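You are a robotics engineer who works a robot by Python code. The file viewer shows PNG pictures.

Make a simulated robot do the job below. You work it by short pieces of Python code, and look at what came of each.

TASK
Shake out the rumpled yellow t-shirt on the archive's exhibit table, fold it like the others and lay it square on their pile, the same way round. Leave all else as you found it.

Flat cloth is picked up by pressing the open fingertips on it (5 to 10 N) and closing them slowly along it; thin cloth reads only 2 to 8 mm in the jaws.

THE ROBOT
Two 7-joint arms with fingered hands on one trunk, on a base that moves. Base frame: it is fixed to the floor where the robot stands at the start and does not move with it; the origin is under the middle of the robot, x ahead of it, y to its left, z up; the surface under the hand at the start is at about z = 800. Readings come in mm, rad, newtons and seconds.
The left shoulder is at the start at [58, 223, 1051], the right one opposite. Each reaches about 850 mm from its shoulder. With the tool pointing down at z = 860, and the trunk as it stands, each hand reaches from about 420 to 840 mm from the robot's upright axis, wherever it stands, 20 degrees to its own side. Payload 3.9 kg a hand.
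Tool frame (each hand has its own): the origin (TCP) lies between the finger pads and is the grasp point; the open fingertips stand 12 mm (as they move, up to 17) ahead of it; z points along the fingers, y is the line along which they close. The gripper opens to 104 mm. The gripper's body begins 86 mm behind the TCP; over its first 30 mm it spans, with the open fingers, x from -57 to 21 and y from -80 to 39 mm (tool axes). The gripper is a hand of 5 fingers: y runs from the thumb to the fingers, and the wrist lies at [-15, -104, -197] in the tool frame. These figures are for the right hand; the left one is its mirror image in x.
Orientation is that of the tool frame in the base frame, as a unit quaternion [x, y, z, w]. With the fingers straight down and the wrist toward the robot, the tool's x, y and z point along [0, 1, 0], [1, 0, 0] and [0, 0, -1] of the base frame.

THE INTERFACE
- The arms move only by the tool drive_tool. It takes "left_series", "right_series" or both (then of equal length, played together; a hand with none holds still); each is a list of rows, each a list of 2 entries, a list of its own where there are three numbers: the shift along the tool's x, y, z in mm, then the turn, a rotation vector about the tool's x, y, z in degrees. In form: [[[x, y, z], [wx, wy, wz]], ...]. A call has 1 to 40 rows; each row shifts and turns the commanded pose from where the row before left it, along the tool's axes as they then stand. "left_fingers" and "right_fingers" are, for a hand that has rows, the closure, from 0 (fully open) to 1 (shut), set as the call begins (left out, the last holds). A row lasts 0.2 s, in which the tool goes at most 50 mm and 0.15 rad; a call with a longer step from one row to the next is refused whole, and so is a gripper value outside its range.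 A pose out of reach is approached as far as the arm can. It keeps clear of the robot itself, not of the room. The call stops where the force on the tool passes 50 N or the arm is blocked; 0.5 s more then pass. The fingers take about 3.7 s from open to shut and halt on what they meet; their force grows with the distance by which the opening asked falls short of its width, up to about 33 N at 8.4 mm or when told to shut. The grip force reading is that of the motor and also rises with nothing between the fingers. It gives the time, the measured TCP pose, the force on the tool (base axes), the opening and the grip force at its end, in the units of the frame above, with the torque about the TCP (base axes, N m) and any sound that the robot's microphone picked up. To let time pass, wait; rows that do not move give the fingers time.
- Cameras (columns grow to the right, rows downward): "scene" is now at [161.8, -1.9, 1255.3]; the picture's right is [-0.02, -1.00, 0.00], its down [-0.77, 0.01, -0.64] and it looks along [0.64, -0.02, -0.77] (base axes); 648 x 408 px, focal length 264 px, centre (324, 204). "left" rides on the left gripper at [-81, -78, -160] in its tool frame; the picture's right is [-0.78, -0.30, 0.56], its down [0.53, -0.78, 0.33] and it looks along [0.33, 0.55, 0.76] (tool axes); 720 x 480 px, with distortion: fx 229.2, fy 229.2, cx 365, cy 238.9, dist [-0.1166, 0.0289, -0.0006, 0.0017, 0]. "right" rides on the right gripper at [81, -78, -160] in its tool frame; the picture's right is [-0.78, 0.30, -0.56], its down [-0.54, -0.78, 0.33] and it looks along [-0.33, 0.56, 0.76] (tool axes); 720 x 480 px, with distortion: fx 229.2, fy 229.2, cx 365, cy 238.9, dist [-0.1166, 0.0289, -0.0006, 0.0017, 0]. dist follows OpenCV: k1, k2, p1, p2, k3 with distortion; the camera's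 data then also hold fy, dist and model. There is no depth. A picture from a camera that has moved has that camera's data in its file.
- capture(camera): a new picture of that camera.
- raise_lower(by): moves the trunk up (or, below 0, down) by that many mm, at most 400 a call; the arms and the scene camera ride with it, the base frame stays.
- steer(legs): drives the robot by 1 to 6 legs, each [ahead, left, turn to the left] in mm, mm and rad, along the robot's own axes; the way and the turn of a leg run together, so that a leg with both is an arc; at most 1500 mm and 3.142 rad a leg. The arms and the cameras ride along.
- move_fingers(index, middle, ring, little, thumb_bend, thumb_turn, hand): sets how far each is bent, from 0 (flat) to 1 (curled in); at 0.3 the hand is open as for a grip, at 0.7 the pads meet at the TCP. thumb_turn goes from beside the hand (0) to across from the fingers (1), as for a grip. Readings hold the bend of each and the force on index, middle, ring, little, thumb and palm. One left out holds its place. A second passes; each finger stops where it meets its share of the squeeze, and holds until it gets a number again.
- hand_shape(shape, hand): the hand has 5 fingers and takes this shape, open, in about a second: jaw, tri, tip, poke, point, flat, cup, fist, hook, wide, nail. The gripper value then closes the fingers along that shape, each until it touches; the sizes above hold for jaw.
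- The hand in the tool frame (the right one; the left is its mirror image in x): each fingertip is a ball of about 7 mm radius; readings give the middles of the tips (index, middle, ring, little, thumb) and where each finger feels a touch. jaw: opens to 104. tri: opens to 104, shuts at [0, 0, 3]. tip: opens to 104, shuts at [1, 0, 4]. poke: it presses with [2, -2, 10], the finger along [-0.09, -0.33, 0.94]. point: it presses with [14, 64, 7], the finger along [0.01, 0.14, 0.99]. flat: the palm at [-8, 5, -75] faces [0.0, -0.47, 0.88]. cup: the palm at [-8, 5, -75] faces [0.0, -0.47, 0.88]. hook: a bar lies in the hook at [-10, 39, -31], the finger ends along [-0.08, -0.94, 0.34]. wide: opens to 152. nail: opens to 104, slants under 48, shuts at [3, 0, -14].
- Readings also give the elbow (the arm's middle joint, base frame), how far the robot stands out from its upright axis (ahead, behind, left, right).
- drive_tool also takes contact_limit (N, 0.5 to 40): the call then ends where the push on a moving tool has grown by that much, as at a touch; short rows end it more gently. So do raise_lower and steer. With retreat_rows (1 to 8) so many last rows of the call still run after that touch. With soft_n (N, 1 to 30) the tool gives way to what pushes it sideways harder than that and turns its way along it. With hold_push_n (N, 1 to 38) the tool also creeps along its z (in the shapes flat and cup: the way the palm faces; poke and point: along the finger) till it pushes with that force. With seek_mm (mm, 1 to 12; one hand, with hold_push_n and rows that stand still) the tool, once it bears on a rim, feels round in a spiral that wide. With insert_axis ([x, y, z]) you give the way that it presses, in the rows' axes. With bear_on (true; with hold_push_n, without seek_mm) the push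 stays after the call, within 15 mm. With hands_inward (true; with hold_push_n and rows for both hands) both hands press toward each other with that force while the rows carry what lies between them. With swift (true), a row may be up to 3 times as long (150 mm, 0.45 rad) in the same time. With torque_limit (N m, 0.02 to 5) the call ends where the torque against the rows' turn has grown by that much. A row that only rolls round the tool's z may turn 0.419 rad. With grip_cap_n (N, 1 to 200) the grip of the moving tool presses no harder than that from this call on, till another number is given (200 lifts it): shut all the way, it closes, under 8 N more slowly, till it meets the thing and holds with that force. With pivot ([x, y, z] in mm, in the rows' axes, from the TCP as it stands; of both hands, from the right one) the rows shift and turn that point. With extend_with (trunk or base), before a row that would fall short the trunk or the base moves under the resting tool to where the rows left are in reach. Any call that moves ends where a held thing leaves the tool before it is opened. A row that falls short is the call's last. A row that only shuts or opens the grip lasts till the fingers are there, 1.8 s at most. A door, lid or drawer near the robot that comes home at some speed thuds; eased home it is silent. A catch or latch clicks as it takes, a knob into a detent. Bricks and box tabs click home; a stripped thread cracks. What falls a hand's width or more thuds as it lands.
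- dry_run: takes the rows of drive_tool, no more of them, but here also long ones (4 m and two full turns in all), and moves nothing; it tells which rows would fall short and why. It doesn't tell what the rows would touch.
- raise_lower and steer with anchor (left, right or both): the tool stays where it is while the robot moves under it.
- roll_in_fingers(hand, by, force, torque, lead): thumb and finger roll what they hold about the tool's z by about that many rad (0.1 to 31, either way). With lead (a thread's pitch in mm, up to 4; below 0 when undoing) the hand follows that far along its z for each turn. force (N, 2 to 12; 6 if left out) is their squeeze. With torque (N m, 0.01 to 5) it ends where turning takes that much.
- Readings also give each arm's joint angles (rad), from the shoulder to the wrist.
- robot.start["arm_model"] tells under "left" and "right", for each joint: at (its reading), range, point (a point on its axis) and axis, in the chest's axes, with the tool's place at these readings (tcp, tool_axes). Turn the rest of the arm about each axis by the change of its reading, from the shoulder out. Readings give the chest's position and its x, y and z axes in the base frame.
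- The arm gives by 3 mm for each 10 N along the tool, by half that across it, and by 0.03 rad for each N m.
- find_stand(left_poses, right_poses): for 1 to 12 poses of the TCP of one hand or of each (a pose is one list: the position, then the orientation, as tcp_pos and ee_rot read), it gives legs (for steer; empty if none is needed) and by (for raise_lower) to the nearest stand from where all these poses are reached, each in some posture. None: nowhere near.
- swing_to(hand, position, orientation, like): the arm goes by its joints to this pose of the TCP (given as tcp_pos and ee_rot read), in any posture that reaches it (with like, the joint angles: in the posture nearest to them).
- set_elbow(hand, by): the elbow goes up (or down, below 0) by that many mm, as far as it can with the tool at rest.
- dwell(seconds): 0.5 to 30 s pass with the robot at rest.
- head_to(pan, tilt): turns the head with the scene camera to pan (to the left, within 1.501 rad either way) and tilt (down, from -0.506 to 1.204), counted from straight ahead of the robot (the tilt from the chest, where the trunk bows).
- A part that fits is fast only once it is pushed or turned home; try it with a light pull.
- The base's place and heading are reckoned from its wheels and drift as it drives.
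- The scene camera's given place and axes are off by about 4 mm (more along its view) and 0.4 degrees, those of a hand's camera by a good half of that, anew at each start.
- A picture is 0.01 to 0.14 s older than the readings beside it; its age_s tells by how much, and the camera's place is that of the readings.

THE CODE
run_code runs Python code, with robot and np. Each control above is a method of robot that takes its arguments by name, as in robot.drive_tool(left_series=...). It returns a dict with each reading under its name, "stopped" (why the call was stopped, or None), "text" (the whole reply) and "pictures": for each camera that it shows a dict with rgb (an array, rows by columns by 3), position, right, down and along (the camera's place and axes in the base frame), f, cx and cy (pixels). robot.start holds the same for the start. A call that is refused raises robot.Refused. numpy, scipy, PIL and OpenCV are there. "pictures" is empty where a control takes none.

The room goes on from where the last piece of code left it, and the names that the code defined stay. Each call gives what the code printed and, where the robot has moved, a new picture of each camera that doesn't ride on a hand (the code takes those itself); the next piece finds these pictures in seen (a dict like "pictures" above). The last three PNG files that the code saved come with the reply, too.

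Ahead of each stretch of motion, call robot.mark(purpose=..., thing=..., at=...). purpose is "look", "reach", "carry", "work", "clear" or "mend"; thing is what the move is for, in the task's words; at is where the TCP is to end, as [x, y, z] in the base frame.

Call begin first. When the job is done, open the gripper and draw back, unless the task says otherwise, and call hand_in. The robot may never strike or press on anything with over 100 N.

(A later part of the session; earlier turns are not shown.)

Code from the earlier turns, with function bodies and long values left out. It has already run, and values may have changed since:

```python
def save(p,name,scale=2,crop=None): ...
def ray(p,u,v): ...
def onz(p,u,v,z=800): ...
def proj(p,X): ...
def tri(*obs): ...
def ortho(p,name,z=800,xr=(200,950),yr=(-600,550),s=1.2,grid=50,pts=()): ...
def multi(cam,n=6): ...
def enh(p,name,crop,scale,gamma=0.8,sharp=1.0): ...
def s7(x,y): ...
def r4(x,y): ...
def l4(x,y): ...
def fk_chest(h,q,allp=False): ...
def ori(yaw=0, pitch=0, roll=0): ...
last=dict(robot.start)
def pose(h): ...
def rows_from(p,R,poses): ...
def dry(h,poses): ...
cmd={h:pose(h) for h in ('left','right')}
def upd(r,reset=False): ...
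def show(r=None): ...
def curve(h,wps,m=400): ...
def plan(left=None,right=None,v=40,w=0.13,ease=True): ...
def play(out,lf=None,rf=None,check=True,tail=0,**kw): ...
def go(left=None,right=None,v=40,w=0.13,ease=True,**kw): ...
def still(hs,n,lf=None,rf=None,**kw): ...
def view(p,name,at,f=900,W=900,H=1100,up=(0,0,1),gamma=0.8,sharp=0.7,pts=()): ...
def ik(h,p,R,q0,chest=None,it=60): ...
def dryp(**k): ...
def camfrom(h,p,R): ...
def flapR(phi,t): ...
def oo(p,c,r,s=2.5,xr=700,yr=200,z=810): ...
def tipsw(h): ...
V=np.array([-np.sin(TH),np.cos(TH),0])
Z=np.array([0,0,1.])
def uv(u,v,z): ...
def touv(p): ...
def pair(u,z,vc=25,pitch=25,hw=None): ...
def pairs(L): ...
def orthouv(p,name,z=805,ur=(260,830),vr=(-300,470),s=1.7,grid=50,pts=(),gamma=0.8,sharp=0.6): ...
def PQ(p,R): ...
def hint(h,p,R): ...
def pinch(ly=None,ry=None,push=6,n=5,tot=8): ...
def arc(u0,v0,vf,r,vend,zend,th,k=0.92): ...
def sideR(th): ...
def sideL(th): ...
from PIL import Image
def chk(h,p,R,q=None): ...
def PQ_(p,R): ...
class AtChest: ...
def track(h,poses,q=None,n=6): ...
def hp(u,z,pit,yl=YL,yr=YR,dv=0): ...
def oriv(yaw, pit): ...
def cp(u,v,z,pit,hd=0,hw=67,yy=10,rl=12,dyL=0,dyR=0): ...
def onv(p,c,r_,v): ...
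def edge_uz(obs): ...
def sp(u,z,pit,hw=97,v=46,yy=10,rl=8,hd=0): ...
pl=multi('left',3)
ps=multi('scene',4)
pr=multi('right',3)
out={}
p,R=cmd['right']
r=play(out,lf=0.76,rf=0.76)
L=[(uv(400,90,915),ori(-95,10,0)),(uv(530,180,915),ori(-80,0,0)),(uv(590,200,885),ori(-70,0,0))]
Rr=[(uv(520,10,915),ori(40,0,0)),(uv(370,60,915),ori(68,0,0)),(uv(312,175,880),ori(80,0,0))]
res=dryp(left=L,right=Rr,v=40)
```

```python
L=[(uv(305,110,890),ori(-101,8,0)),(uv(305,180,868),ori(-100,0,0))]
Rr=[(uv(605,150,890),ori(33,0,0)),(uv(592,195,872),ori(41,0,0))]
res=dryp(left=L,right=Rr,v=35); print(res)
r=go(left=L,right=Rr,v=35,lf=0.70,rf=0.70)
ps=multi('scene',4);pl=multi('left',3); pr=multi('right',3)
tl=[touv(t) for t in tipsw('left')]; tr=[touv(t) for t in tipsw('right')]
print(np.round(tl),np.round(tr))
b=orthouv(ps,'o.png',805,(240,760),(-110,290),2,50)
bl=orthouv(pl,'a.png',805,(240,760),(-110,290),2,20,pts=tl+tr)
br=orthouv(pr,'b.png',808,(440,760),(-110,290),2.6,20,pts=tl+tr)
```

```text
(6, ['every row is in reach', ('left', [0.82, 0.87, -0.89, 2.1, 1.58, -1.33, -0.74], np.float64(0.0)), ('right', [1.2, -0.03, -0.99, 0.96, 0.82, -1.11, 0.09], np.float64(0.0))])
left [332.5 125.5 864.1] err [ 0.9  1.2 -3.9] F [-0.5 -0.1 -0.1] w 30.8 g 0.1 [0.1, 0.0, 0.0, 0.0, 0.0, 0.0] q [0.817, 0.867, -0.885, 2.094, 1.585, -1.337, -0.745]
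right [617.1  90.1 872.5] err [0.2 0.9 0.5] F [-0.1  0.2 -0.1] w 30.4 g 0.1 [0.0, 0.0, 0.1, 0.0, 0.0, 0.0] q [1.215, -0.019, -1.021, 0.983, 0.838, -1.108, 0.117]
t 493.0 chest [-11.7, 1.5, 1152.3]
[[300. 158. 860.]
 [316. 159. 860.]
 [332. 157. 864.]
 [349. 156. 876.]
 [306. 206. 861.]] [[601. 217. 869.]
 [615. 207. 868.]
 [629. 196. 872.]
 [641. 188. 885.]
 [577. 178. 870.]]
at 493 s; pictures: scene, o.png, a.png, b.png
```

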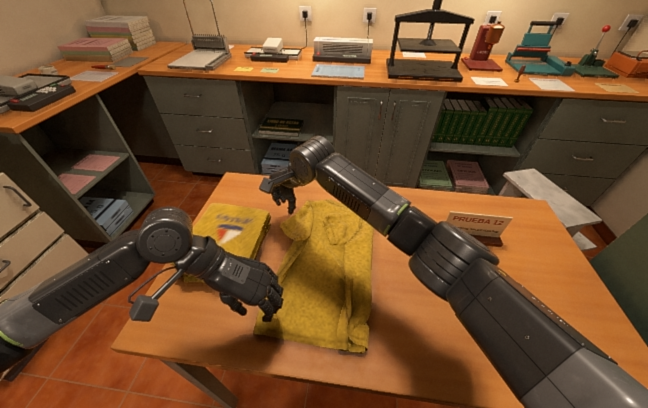

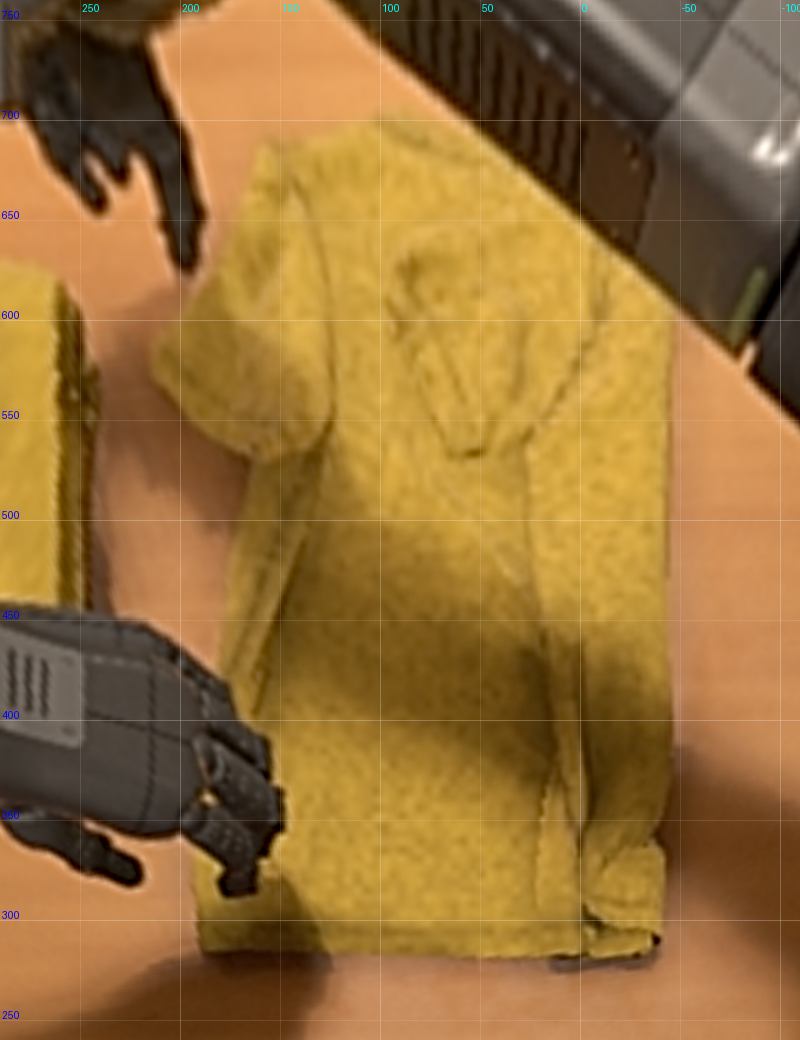

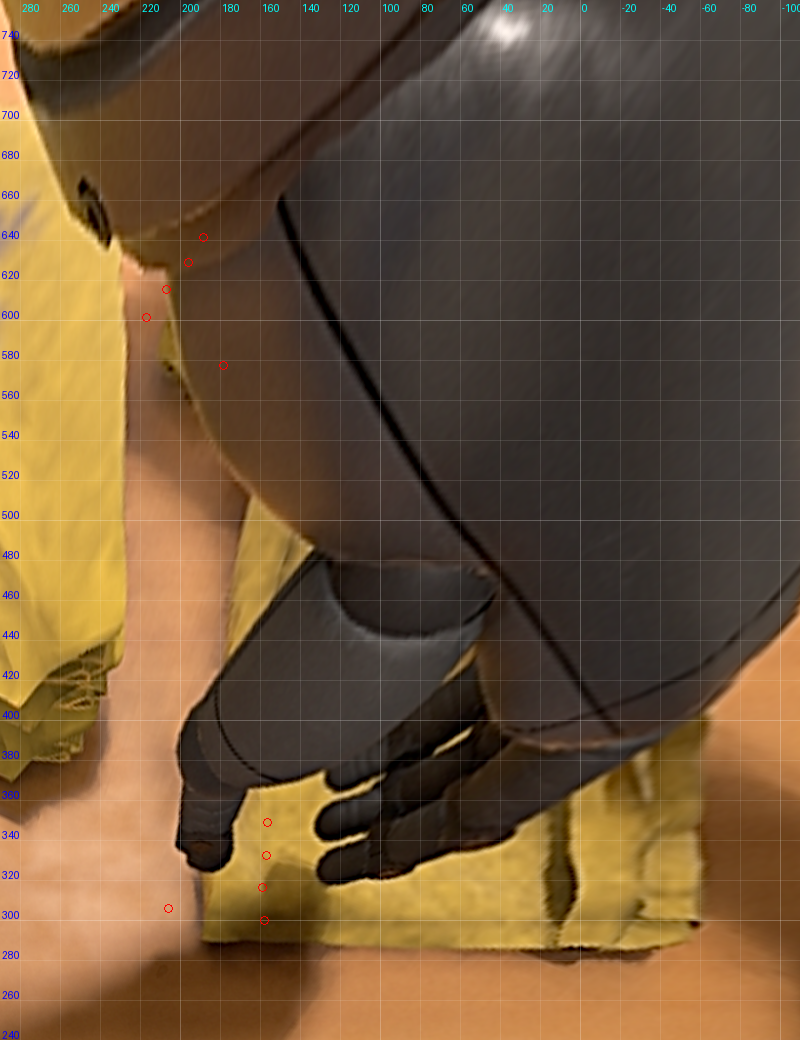

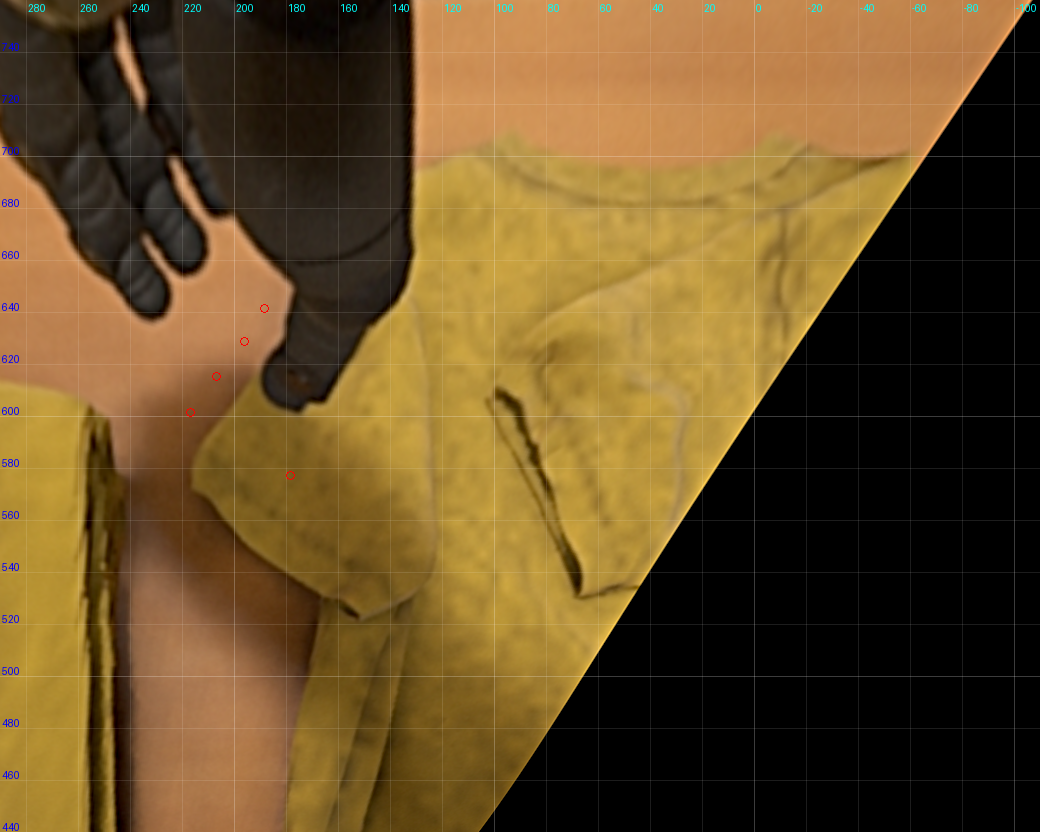

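```python
RC=ori(41,-2,0); LH=ori(-100,2,0)
r=go(left=[(uv(305,181,828),LH)],right=[(uv(593,197,825),RC)],v=14)
r=go(left=[(uv(305,181,809),LH)],right=[(uv(593,197,806),RC)],v=3,ease=False,contact_limit=4)
r=still(['left','right'],3,hold_push_n=6)
print(np.round([touv(t) for t in tipsw('left')]),np.round([touv(t) for t in tipsw('right')]))
r=robot.drive_tool(left_series=[[[0,9/6,0.3/6],[0,0,0]]]*6+[[[0,0,0],[0,0,0]]]*4,right_series=[[[0,-9/6,0.3/6],[0,0,0]]]*6+[[[0,0,0],[0,0,0]]]*4,left_fingers=1.0,right_fingers=1.0,hold_push_n=6); upd(r,True); show(r)
G={h:touv(pose(h)[0]) for h in cmd}; print(G)
robot.mark(purpose="work",thing="left side of the yellow t-shirt, fold in",at=list(uv(612,20,830)))
r=go(left=[(uv(305,G['left'][1]-3,832),LH),(uv(305,158,846),ori(-100,-3,0))],right=[(uv(590,184,845),RC),(uv(596,160,878),ori(55,0,0))],v=12)
ps=multi('scene',3);pl=multi('left',3); pr=multi('right',3)
q=view(pr,'a.png',uv(600,150,835),f=800,W=1000,H=800,up=(1,0,0.3))
q2=view(pl,'b.png',uv(360,160,820),f=600,W=1000,H=800)
```

```text
left [332.3 126.6 824. ] err [ 0.5  1.3 -4. ] F [-0.4  0.   0. ] w 30.8 g 0.1 [0.0, 0.0, 0.0, 0.0, 0.1, 0.0] q [0.728, 0.871, -0.908, 2.039, 1.552, -1.255, -0.852]
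right [618.1  92.2 825. ] err [-0.1  1.2  0. ] F [ 0.   0.2 -0.2] w 30.4 g 0.0 [0.0, 0.0, 0.0, 0.0, 0.1, 0.0] q [1.243, -0.037, -1.211, 0.846, 0.976, -0.967, 0.117]
t 494.6 chest [-11.8, 1.7, 1152.8]
STOPPED stopped in row 7 (left hand): the force on the tool changed by as much as was asked; the commanded pose now lies on the row's line, as far along as the tool got
left [332.6 125.3 813. ] err [0. 0. 0.] F [0.2 0.8 2. ] w 32.2 g 0.0 [0.1, 0.0, 0.0, 0.0, 0.0, 0.0] q [0.71, 0.864, -0.918, 2.021, 1.536, -1.239, -0.871]
right [618.6  92.1 813.1] err [0. 0. 0.] F [ 0.4 -0.1  2. ] w 29.8 g 0.0 [1.7, 0.0, 0.0, 0.0, 0.0, 0.0] q [1.3, -0.028, -1.393, 0.815, 1.121, -0.871, 0.152]
t 496.5 chest [-12.1, 1.6, 1153.1]
left [332.5 125.6 812.7] err [0. 0. 0.] F [0.4 0.6 6.4] w 32.1 g 0.1 [0.0, 0.0, 0.1, 0.0, 2.3, 0.0] q [0.705, 0.866, -0.916, 2.019, 1.539, -1.232, -0.88]
right [618.3  92.3 812.5] err [0. 0. 0.] F [ 0.  -0.1  5.3] w 31.0 g 0.0 [3.0, 0.0, 0.0, 0.0, 0.1, 0.0] q [1.297, -0.03, -1.391, 0.812, 1.121, -0.866, 0.147]
t 497.5 chest [-12.9, 1.5, 1153.3]
[[300. 160. 810.]
 [316. 160. 809.]
 [332. 157. 814.]
 [349. 157. 825.]
 [306. 205. 809.]] [[602. 219. 808.]
 [616. 209. 808.]
 [629. 198. 812.]
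 [642. 191. 824.]
 [577. 179. 811.]]
left [331.  117.  813.1] err [0. 0. 0.] F [-0.2 -0.5  5.4] w 0.0 g 32.6 [0.0, 0.0, 0.0, 0.1, 0.0, 0.0] q [0.712, 0.845, -0.925, 2.023, 1.522, -1.236, -0.853]
right [611.   86.9 812.6] err [0. 0. 0.] F [-0.4  0.5  5.1] w 0.0 g 33.0 [0.1, 1.6, 0.1, 0.0, 0.0, 0.0] q [1.292, 0.009, -1.4, 0.885, 1.098, -0.88, 0.192]
t 500.1 chest [-13.2, 1.4, 1153.2]
{'left': array([305.7, 172.7, 813.1]), 'right': array([586.6, 191.7, 812.6])}
left [328.2 102.4 843.1] err [ 0.4 -0.2 -2.9] F [-0.1  0.4  0.2] w 0.0 g 33.3 [0.1, 0.1, 0.0, 0.0, 0.1, 0.0] q [0.815, 0.785, -0.953, 2.098, 1.45, -1.344, -0.663]
right [615.5  53.5 874.3] err [ 0.8 -0.6 -3.7] F [-0.3  0.6 -0.2] w 0.0 g 32.9 [0.1, 0.0, 0.1, 0.0, 0.0, 0.0] q [1.349, 0.126, -1.283, 0.977, 1.312, -0.983, -0.187]
t 502.1 chest [-11.5, 0.9, 1153.2]
at 502 s; pictures: scene, a.png, b.png
```

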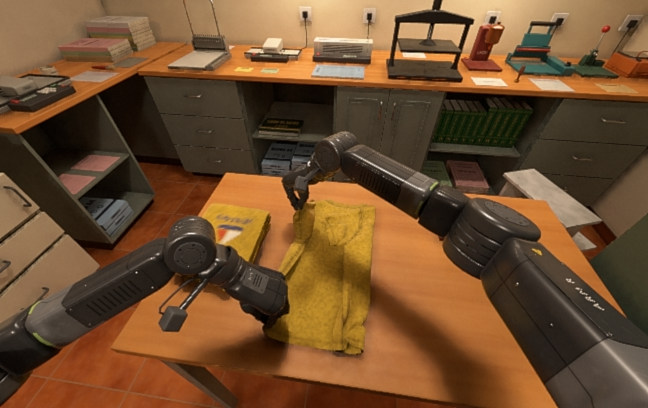

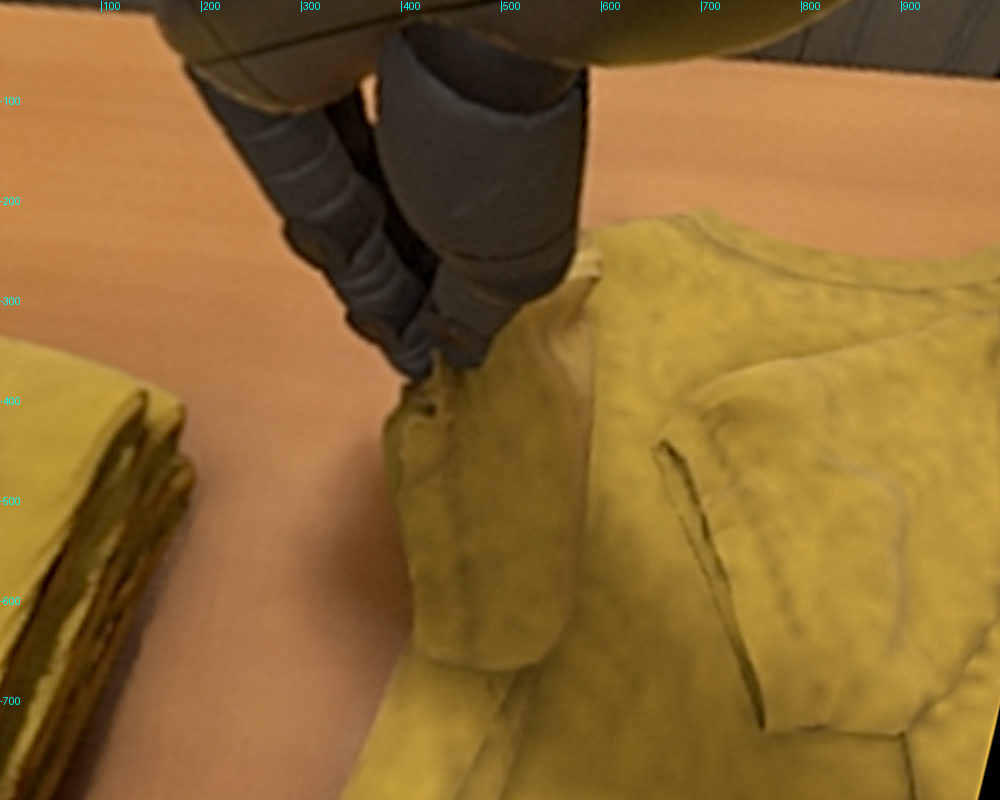

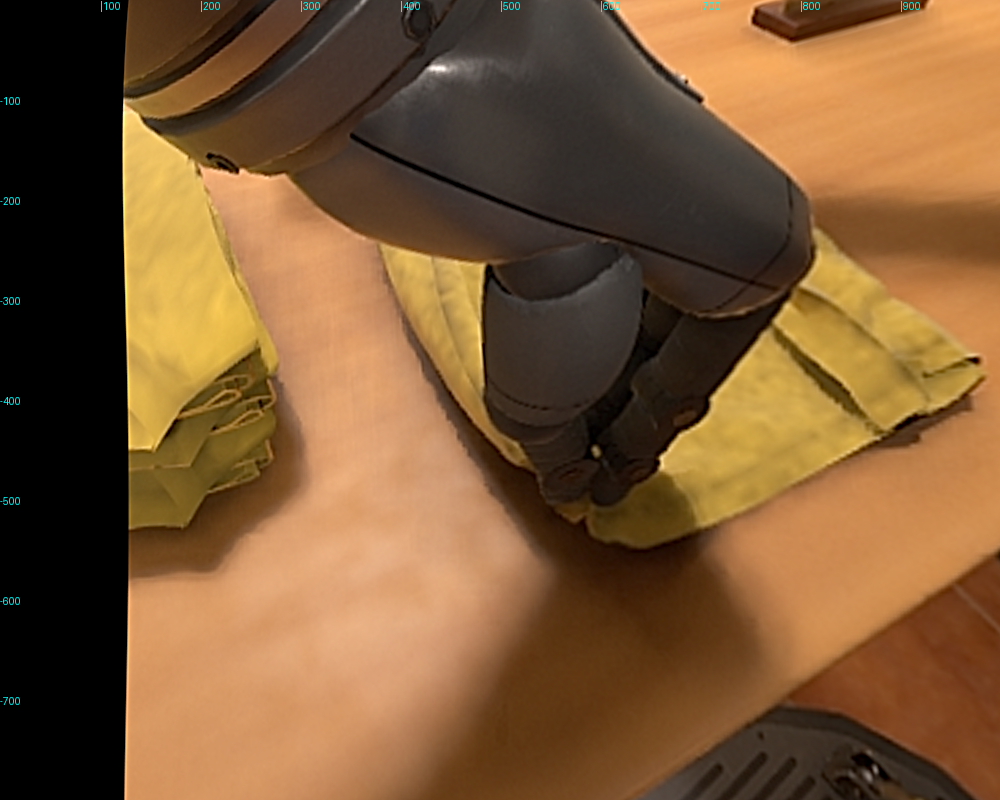

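```python
import inspect
print(cmd)
show(last)
```

```text
{'left': (array([327.8, 102.6, 846. ]), array([[ 1. , -0.2,  0. ],
       [-0.2, -1. ,  0.1],
       [ 0. , -0.1, -1. ]])), 'right': (array([614.7,  54.1, 878. ]), array([[-0.8,  0.6,  0. ],
       [ 0.6,  0.8,  0. ],
       [-0. ,  0. , -1. ]]))}
left [328.2 102.4 843.1] err [ 0.4 -0.2 -2.9] F [-0.1  0.4  0.2] w 0.0 g 33.3 [0.1, 0.1, 0.0, 0.0, 0.1, 0.0] q [0.815, 0.785, -0.953, 2.098, 1.45, -1.344, -0.663]
right [615.5  53.5 874.3] err [ 0.8 -0.6 -3.7] F [-0.3  0.6 -0.2] w 0.0 g 32.9 [0.1, 0.0, 0.1, 0.0, 0.0, 0.0] q [1.349, 0.126, -1.283, 0.977, 1.312, -0.983, -0.187]
t 502.1 chest [-11.5, 0.9, 1153.2]
at 502 s; pictures: none, as the robot has not moved
```

```python
ps=multi('scene',6)
b=orthouv(ps,'o.png',z=805,ur=(230,800),vr=(-200,460),s=1.6,pts=[touv(pose('left')[0]),touv(pose('right')[0])])
pl=multi('left',4); pr=multi('right',4)
Image.fromarray(np.vstack([pl['rgb'],pr['rgb']])).save('h.png')
Image.fromarray(ps['rgb']).resize((1296,816),Image.BICUBIC).save('s.png')
```

```text
at 502 s; pictures: o.png, h.png, s.png
```

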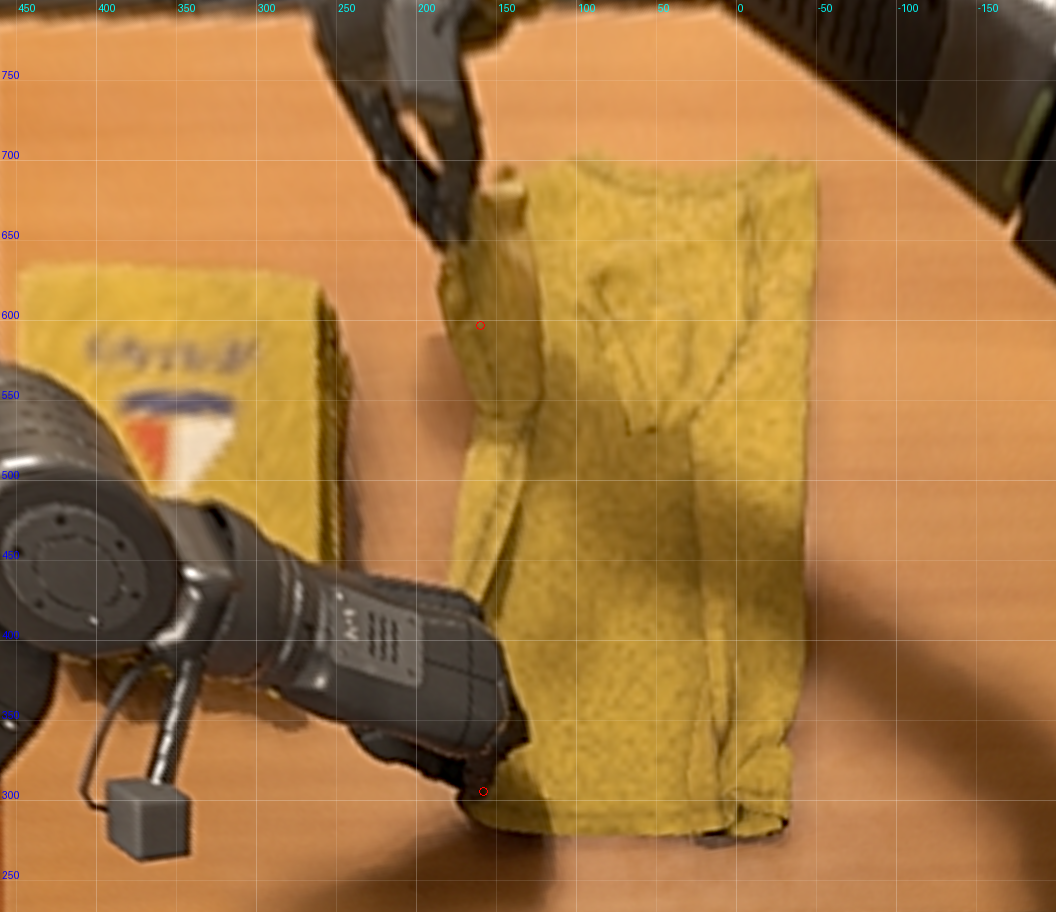

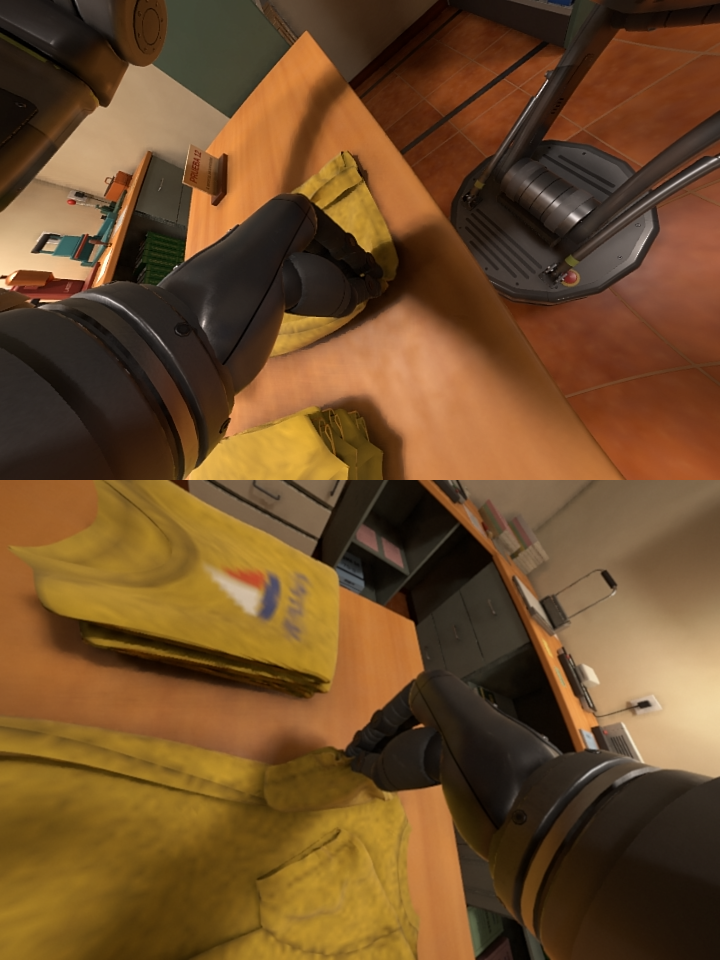

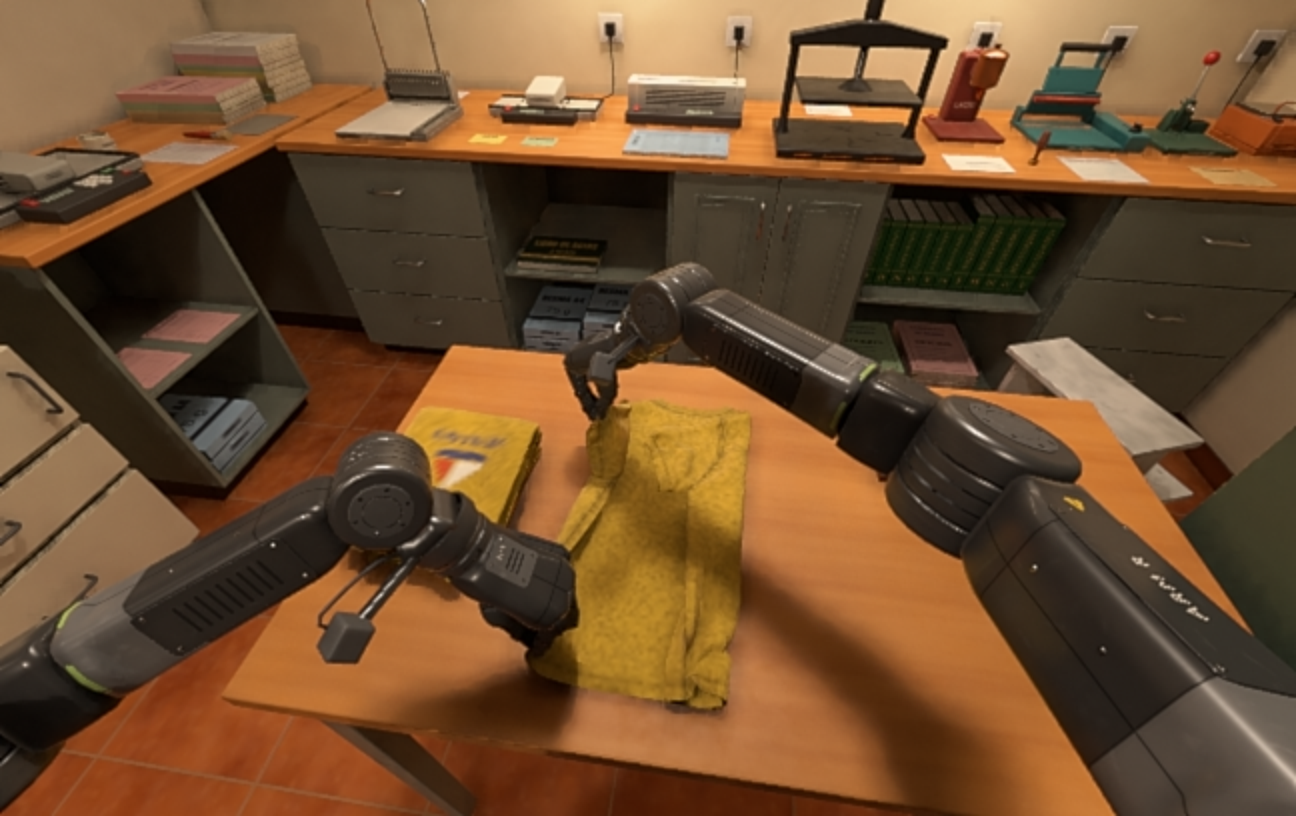

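```python
L=[(uv(305,135,847),ori(-100,-8,0)),(uv(305,112,833),ori(-100,-14,0))]
Rr=[(uv(603,115,880),ori(78,0,0)),(uv(610,62,848),ori(100,0,0))]
print(dryp(left=L,right=Rr,v=14))
```

```text
(8, ['every row is in reach', ('left', [0.92, 0.57, -1.11, 2.08, 1.23, -1.5, -0.43], np.float64(0.0)), ('right', [1.43, -0.07, -1.12, 0.13, 1.73, -1.45, -1.65], np.float64(0.002))])
at 502 s; pictures: scene
```

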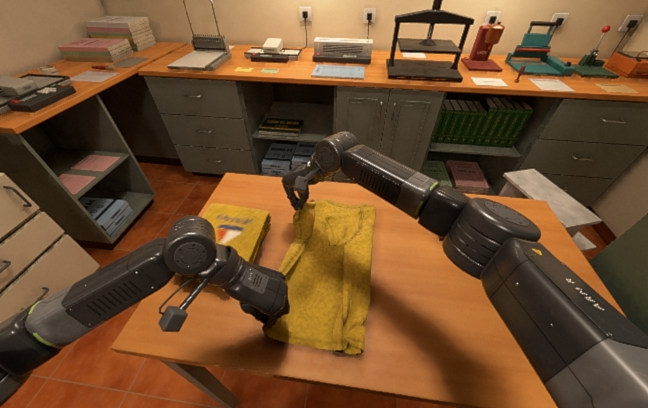

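```python
L=[(uv(305,135,847),ori(-100,-8,0)),(uv(305,112,833),ori(-100,-14,0))]
Rr=[(uv(603,115,880),ori(72,0,0)),(uv(608,62,850),ori(88,0,0))]
print(dryp(left=L,right=Rr,v=14))
robot.mark(purpose='work',thing='left side of the yellow t-shirt',at=uv(608,62,850).tolist())
go(left=L,right=Rr,v=14)
def look(ur=(230,800),vr=(-200,460),z=805,s=1.6,hands=True):
    global ps,pl,pr,b
    ps=multi('scene',6)
    b=orthouv(ps,'o.png',z=z,ur=ur,vr=vr,s=s,pts=[touv(pose('left')[0]),touv(pose('right')[0])])
    if hands:
        pl=multi('left',4); pr=multi('right',4)
        Image.fromarray(np.vstack([pl['rgb'],pr['rgb']])).save('h.png')
look()
```

```text
(8, ['every row is in reach', ('left', [0.92, 0.57, -1.11, 2.08, 1.23, -1.5, -0.43], np.float64(0.0)), ('right', [1.32, 0.17, -1.14, 0.67, 1.68, -1.28, -1.19], np.float64(0.0))])
left [320.4  56.7 830.8] err [ 0.6 -0.6 -2.2] F [-0.1 -0.3  0.1] w 0.0 g 32.8 [0.0, 0.0, 0.1, 0.1, 0.0, 0.0] q [0.915, 0.567, -1.117, 2.087, 1.222, -1.497, -0.422]
right [609.9 -45.8 846.4] err [ 0.4 -1.3 -3.6] F [-0.2  0.5  0. ] w 0.0 g 33.0 [0.0, 0.1, 0.0, 0.0, 0.0, 0.0] q [1.307, 0.169, -1.105, 0.668, 1.66, -1.297, -1.201]
t 504.3 chest [-11.5, 0.4, 1153.2]
at 504 s; pictures: scene, o.png, h.png
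```

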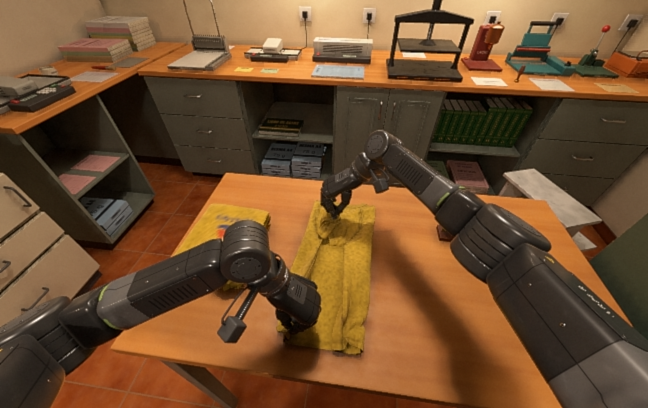

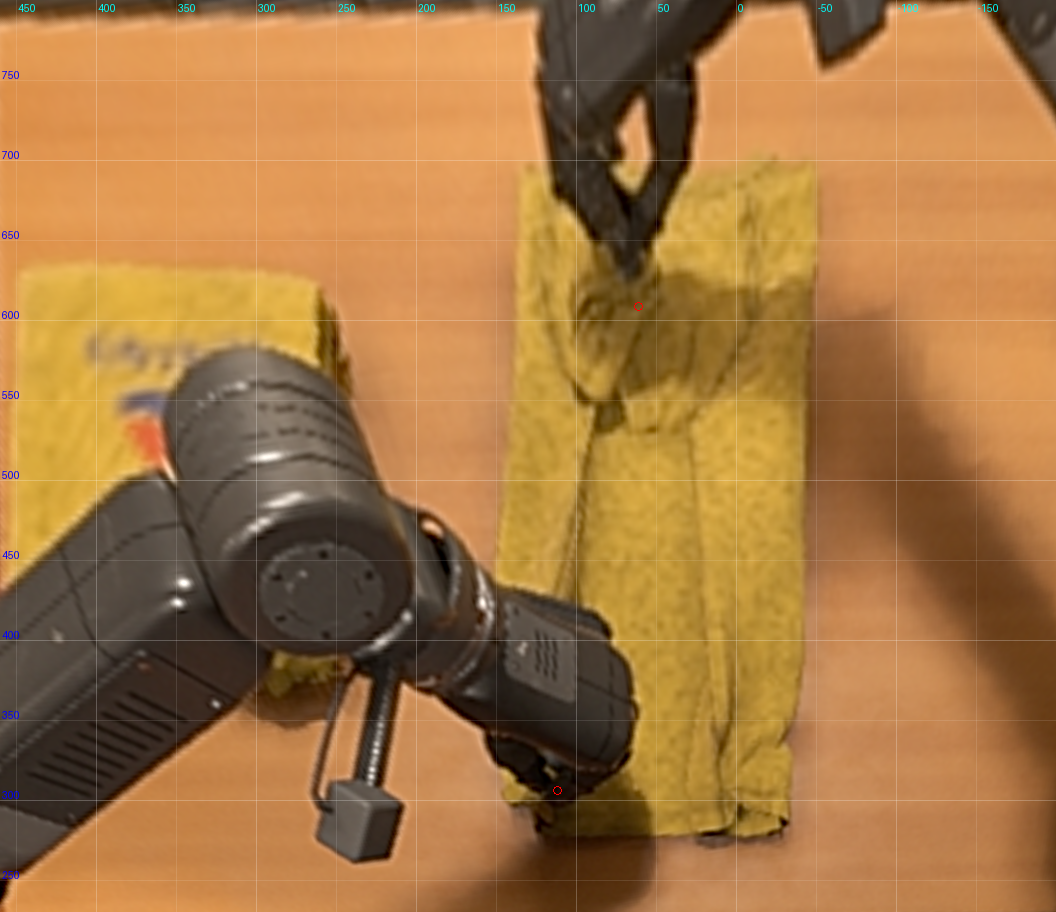

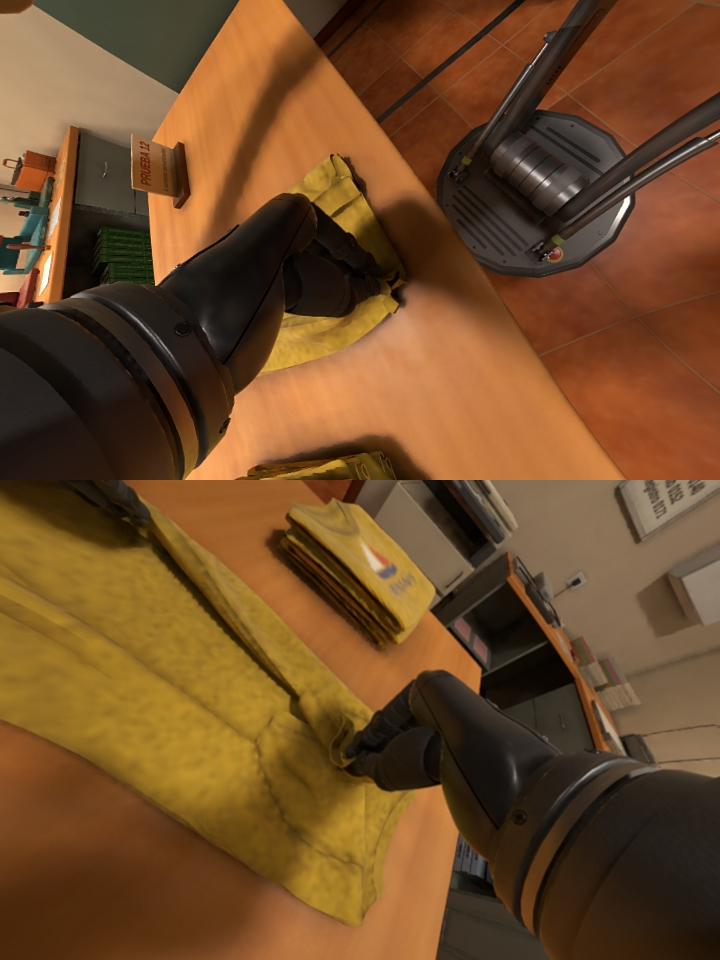

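```python
orthouv(pl,'l.png',z=804,ur=(240,520),vr=(-80,260),s=3)
view(pr,'r.png',uv(560,90,815),f=900,W=1100,H=900)
orthouv(ps,'o2.png',z=805,ur=(450,730),vr=(-80,200),s=3.5)
```

```text
at 504 s; pictures: l.png, r.png, o2.png
```

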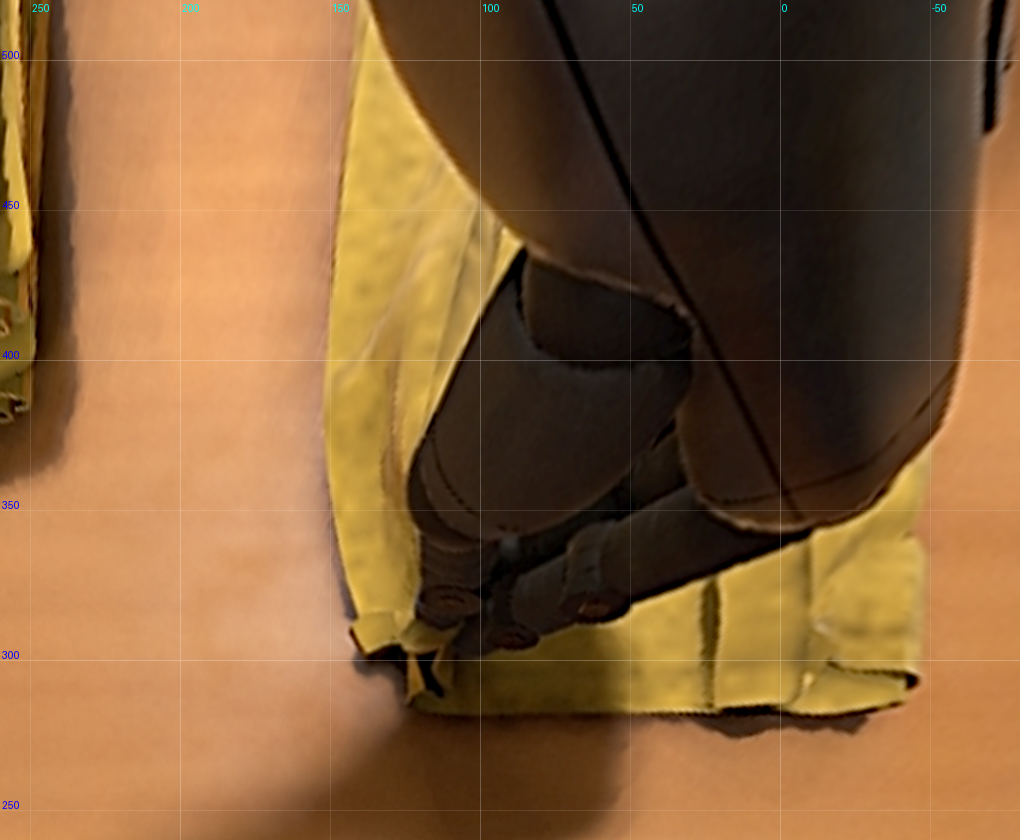

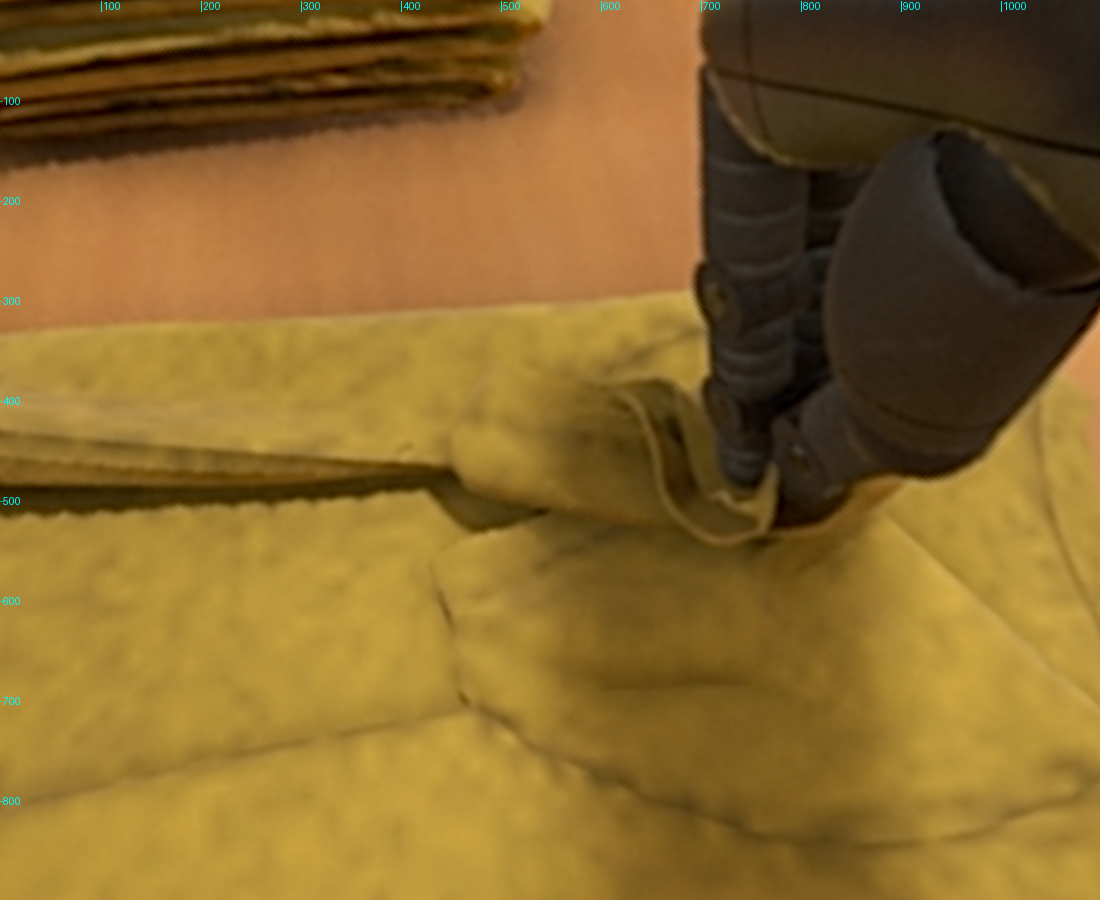

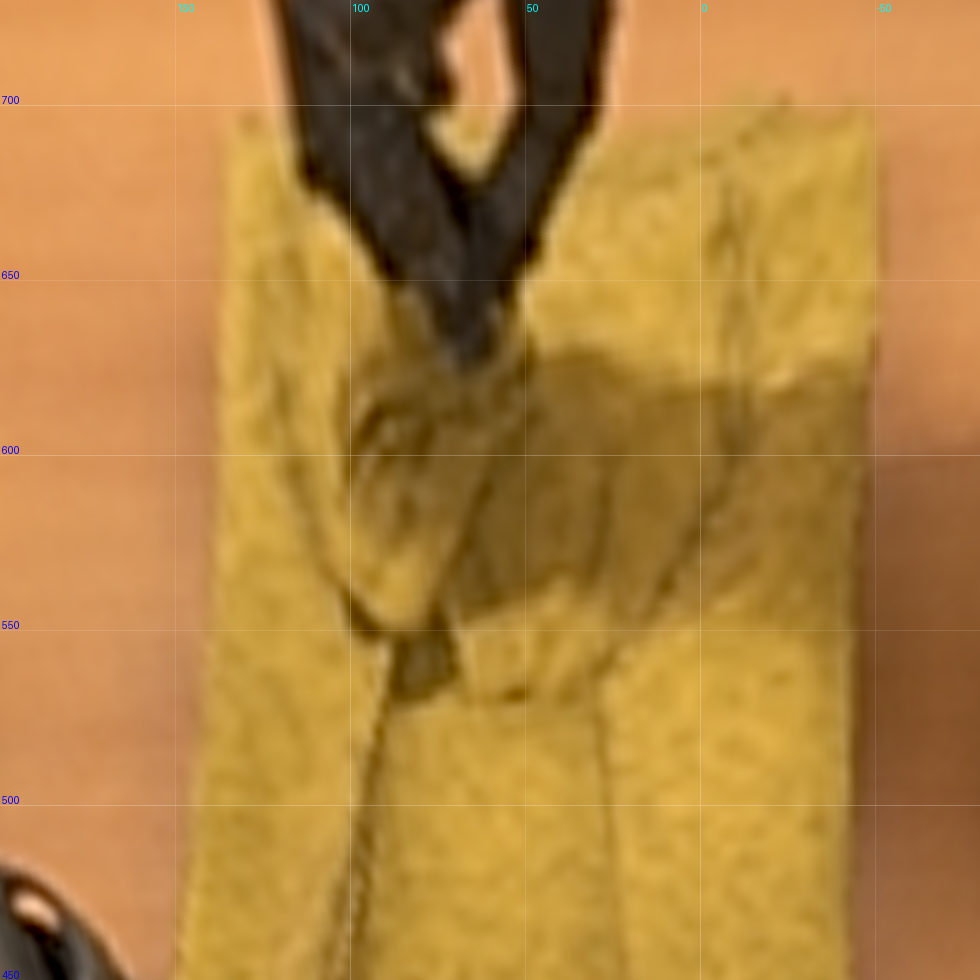

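```python
L=[(uv(304,102,828),ori(-100,-15,0))]
Rr=[(uv(610,38,841),ori(92,0,0)),(uv(610,15,836),ori(95,0,0))]
print(dryp(left=L,right=Rr,v=10))
robot.mark(purpose='work',thing='left side of the yellow t-shirt',at=uv(610,15,836).tolist())
go(left=L,right=Rr,v=10)
look()
orthouv(pl,'l.png',z=804,ur=(240,520),vr=(-80,260),s=3)
view(pr,'r.png',uv(560,60,815),f=800,W=1100,H=900)
orthouv(ps,'o.png',z=805,ur=(250,730),vr=(-100,220),s=2.3)
```

```text
(6, ['every row is in reach', ('left', [0.92, 0.53, -1.14, 2.07, 1.2, -1.51, -0.4], np.float64(0.0)), ('right', [1.3, 0.21, -1.09, 0.6, 1.7, -1.39, -1.4], np.float64(0.0))])
left [317.4  47.8 825. ] err [ 0.3  0.1 -3. ] F [ 0.3 -0.2  0.4] w 0.0 g 33.4 [0.0, 0.1, 0.0, 0.0, 0.0, 0.0] q [0.916, 0.532, -1.141, 2.073, 1.192, -1.51, -0.398]
right [604.1 -92.4 832.9] err [ 0.8 -1.2 -3.1] F [-0.4  0.8  0. ] w 0.0 g 33.2 [0.0, 0.0, 0.1, 0.1, 0.1, 0.1] q [1.307, 0.222, -1.134, 0.611, 1.74, -1.375, -1.405]
t 506.8 chest [-11.6, 0.2, 1153.6]
at 507 s; pictures: scene, l.png, r.png, o.png
```

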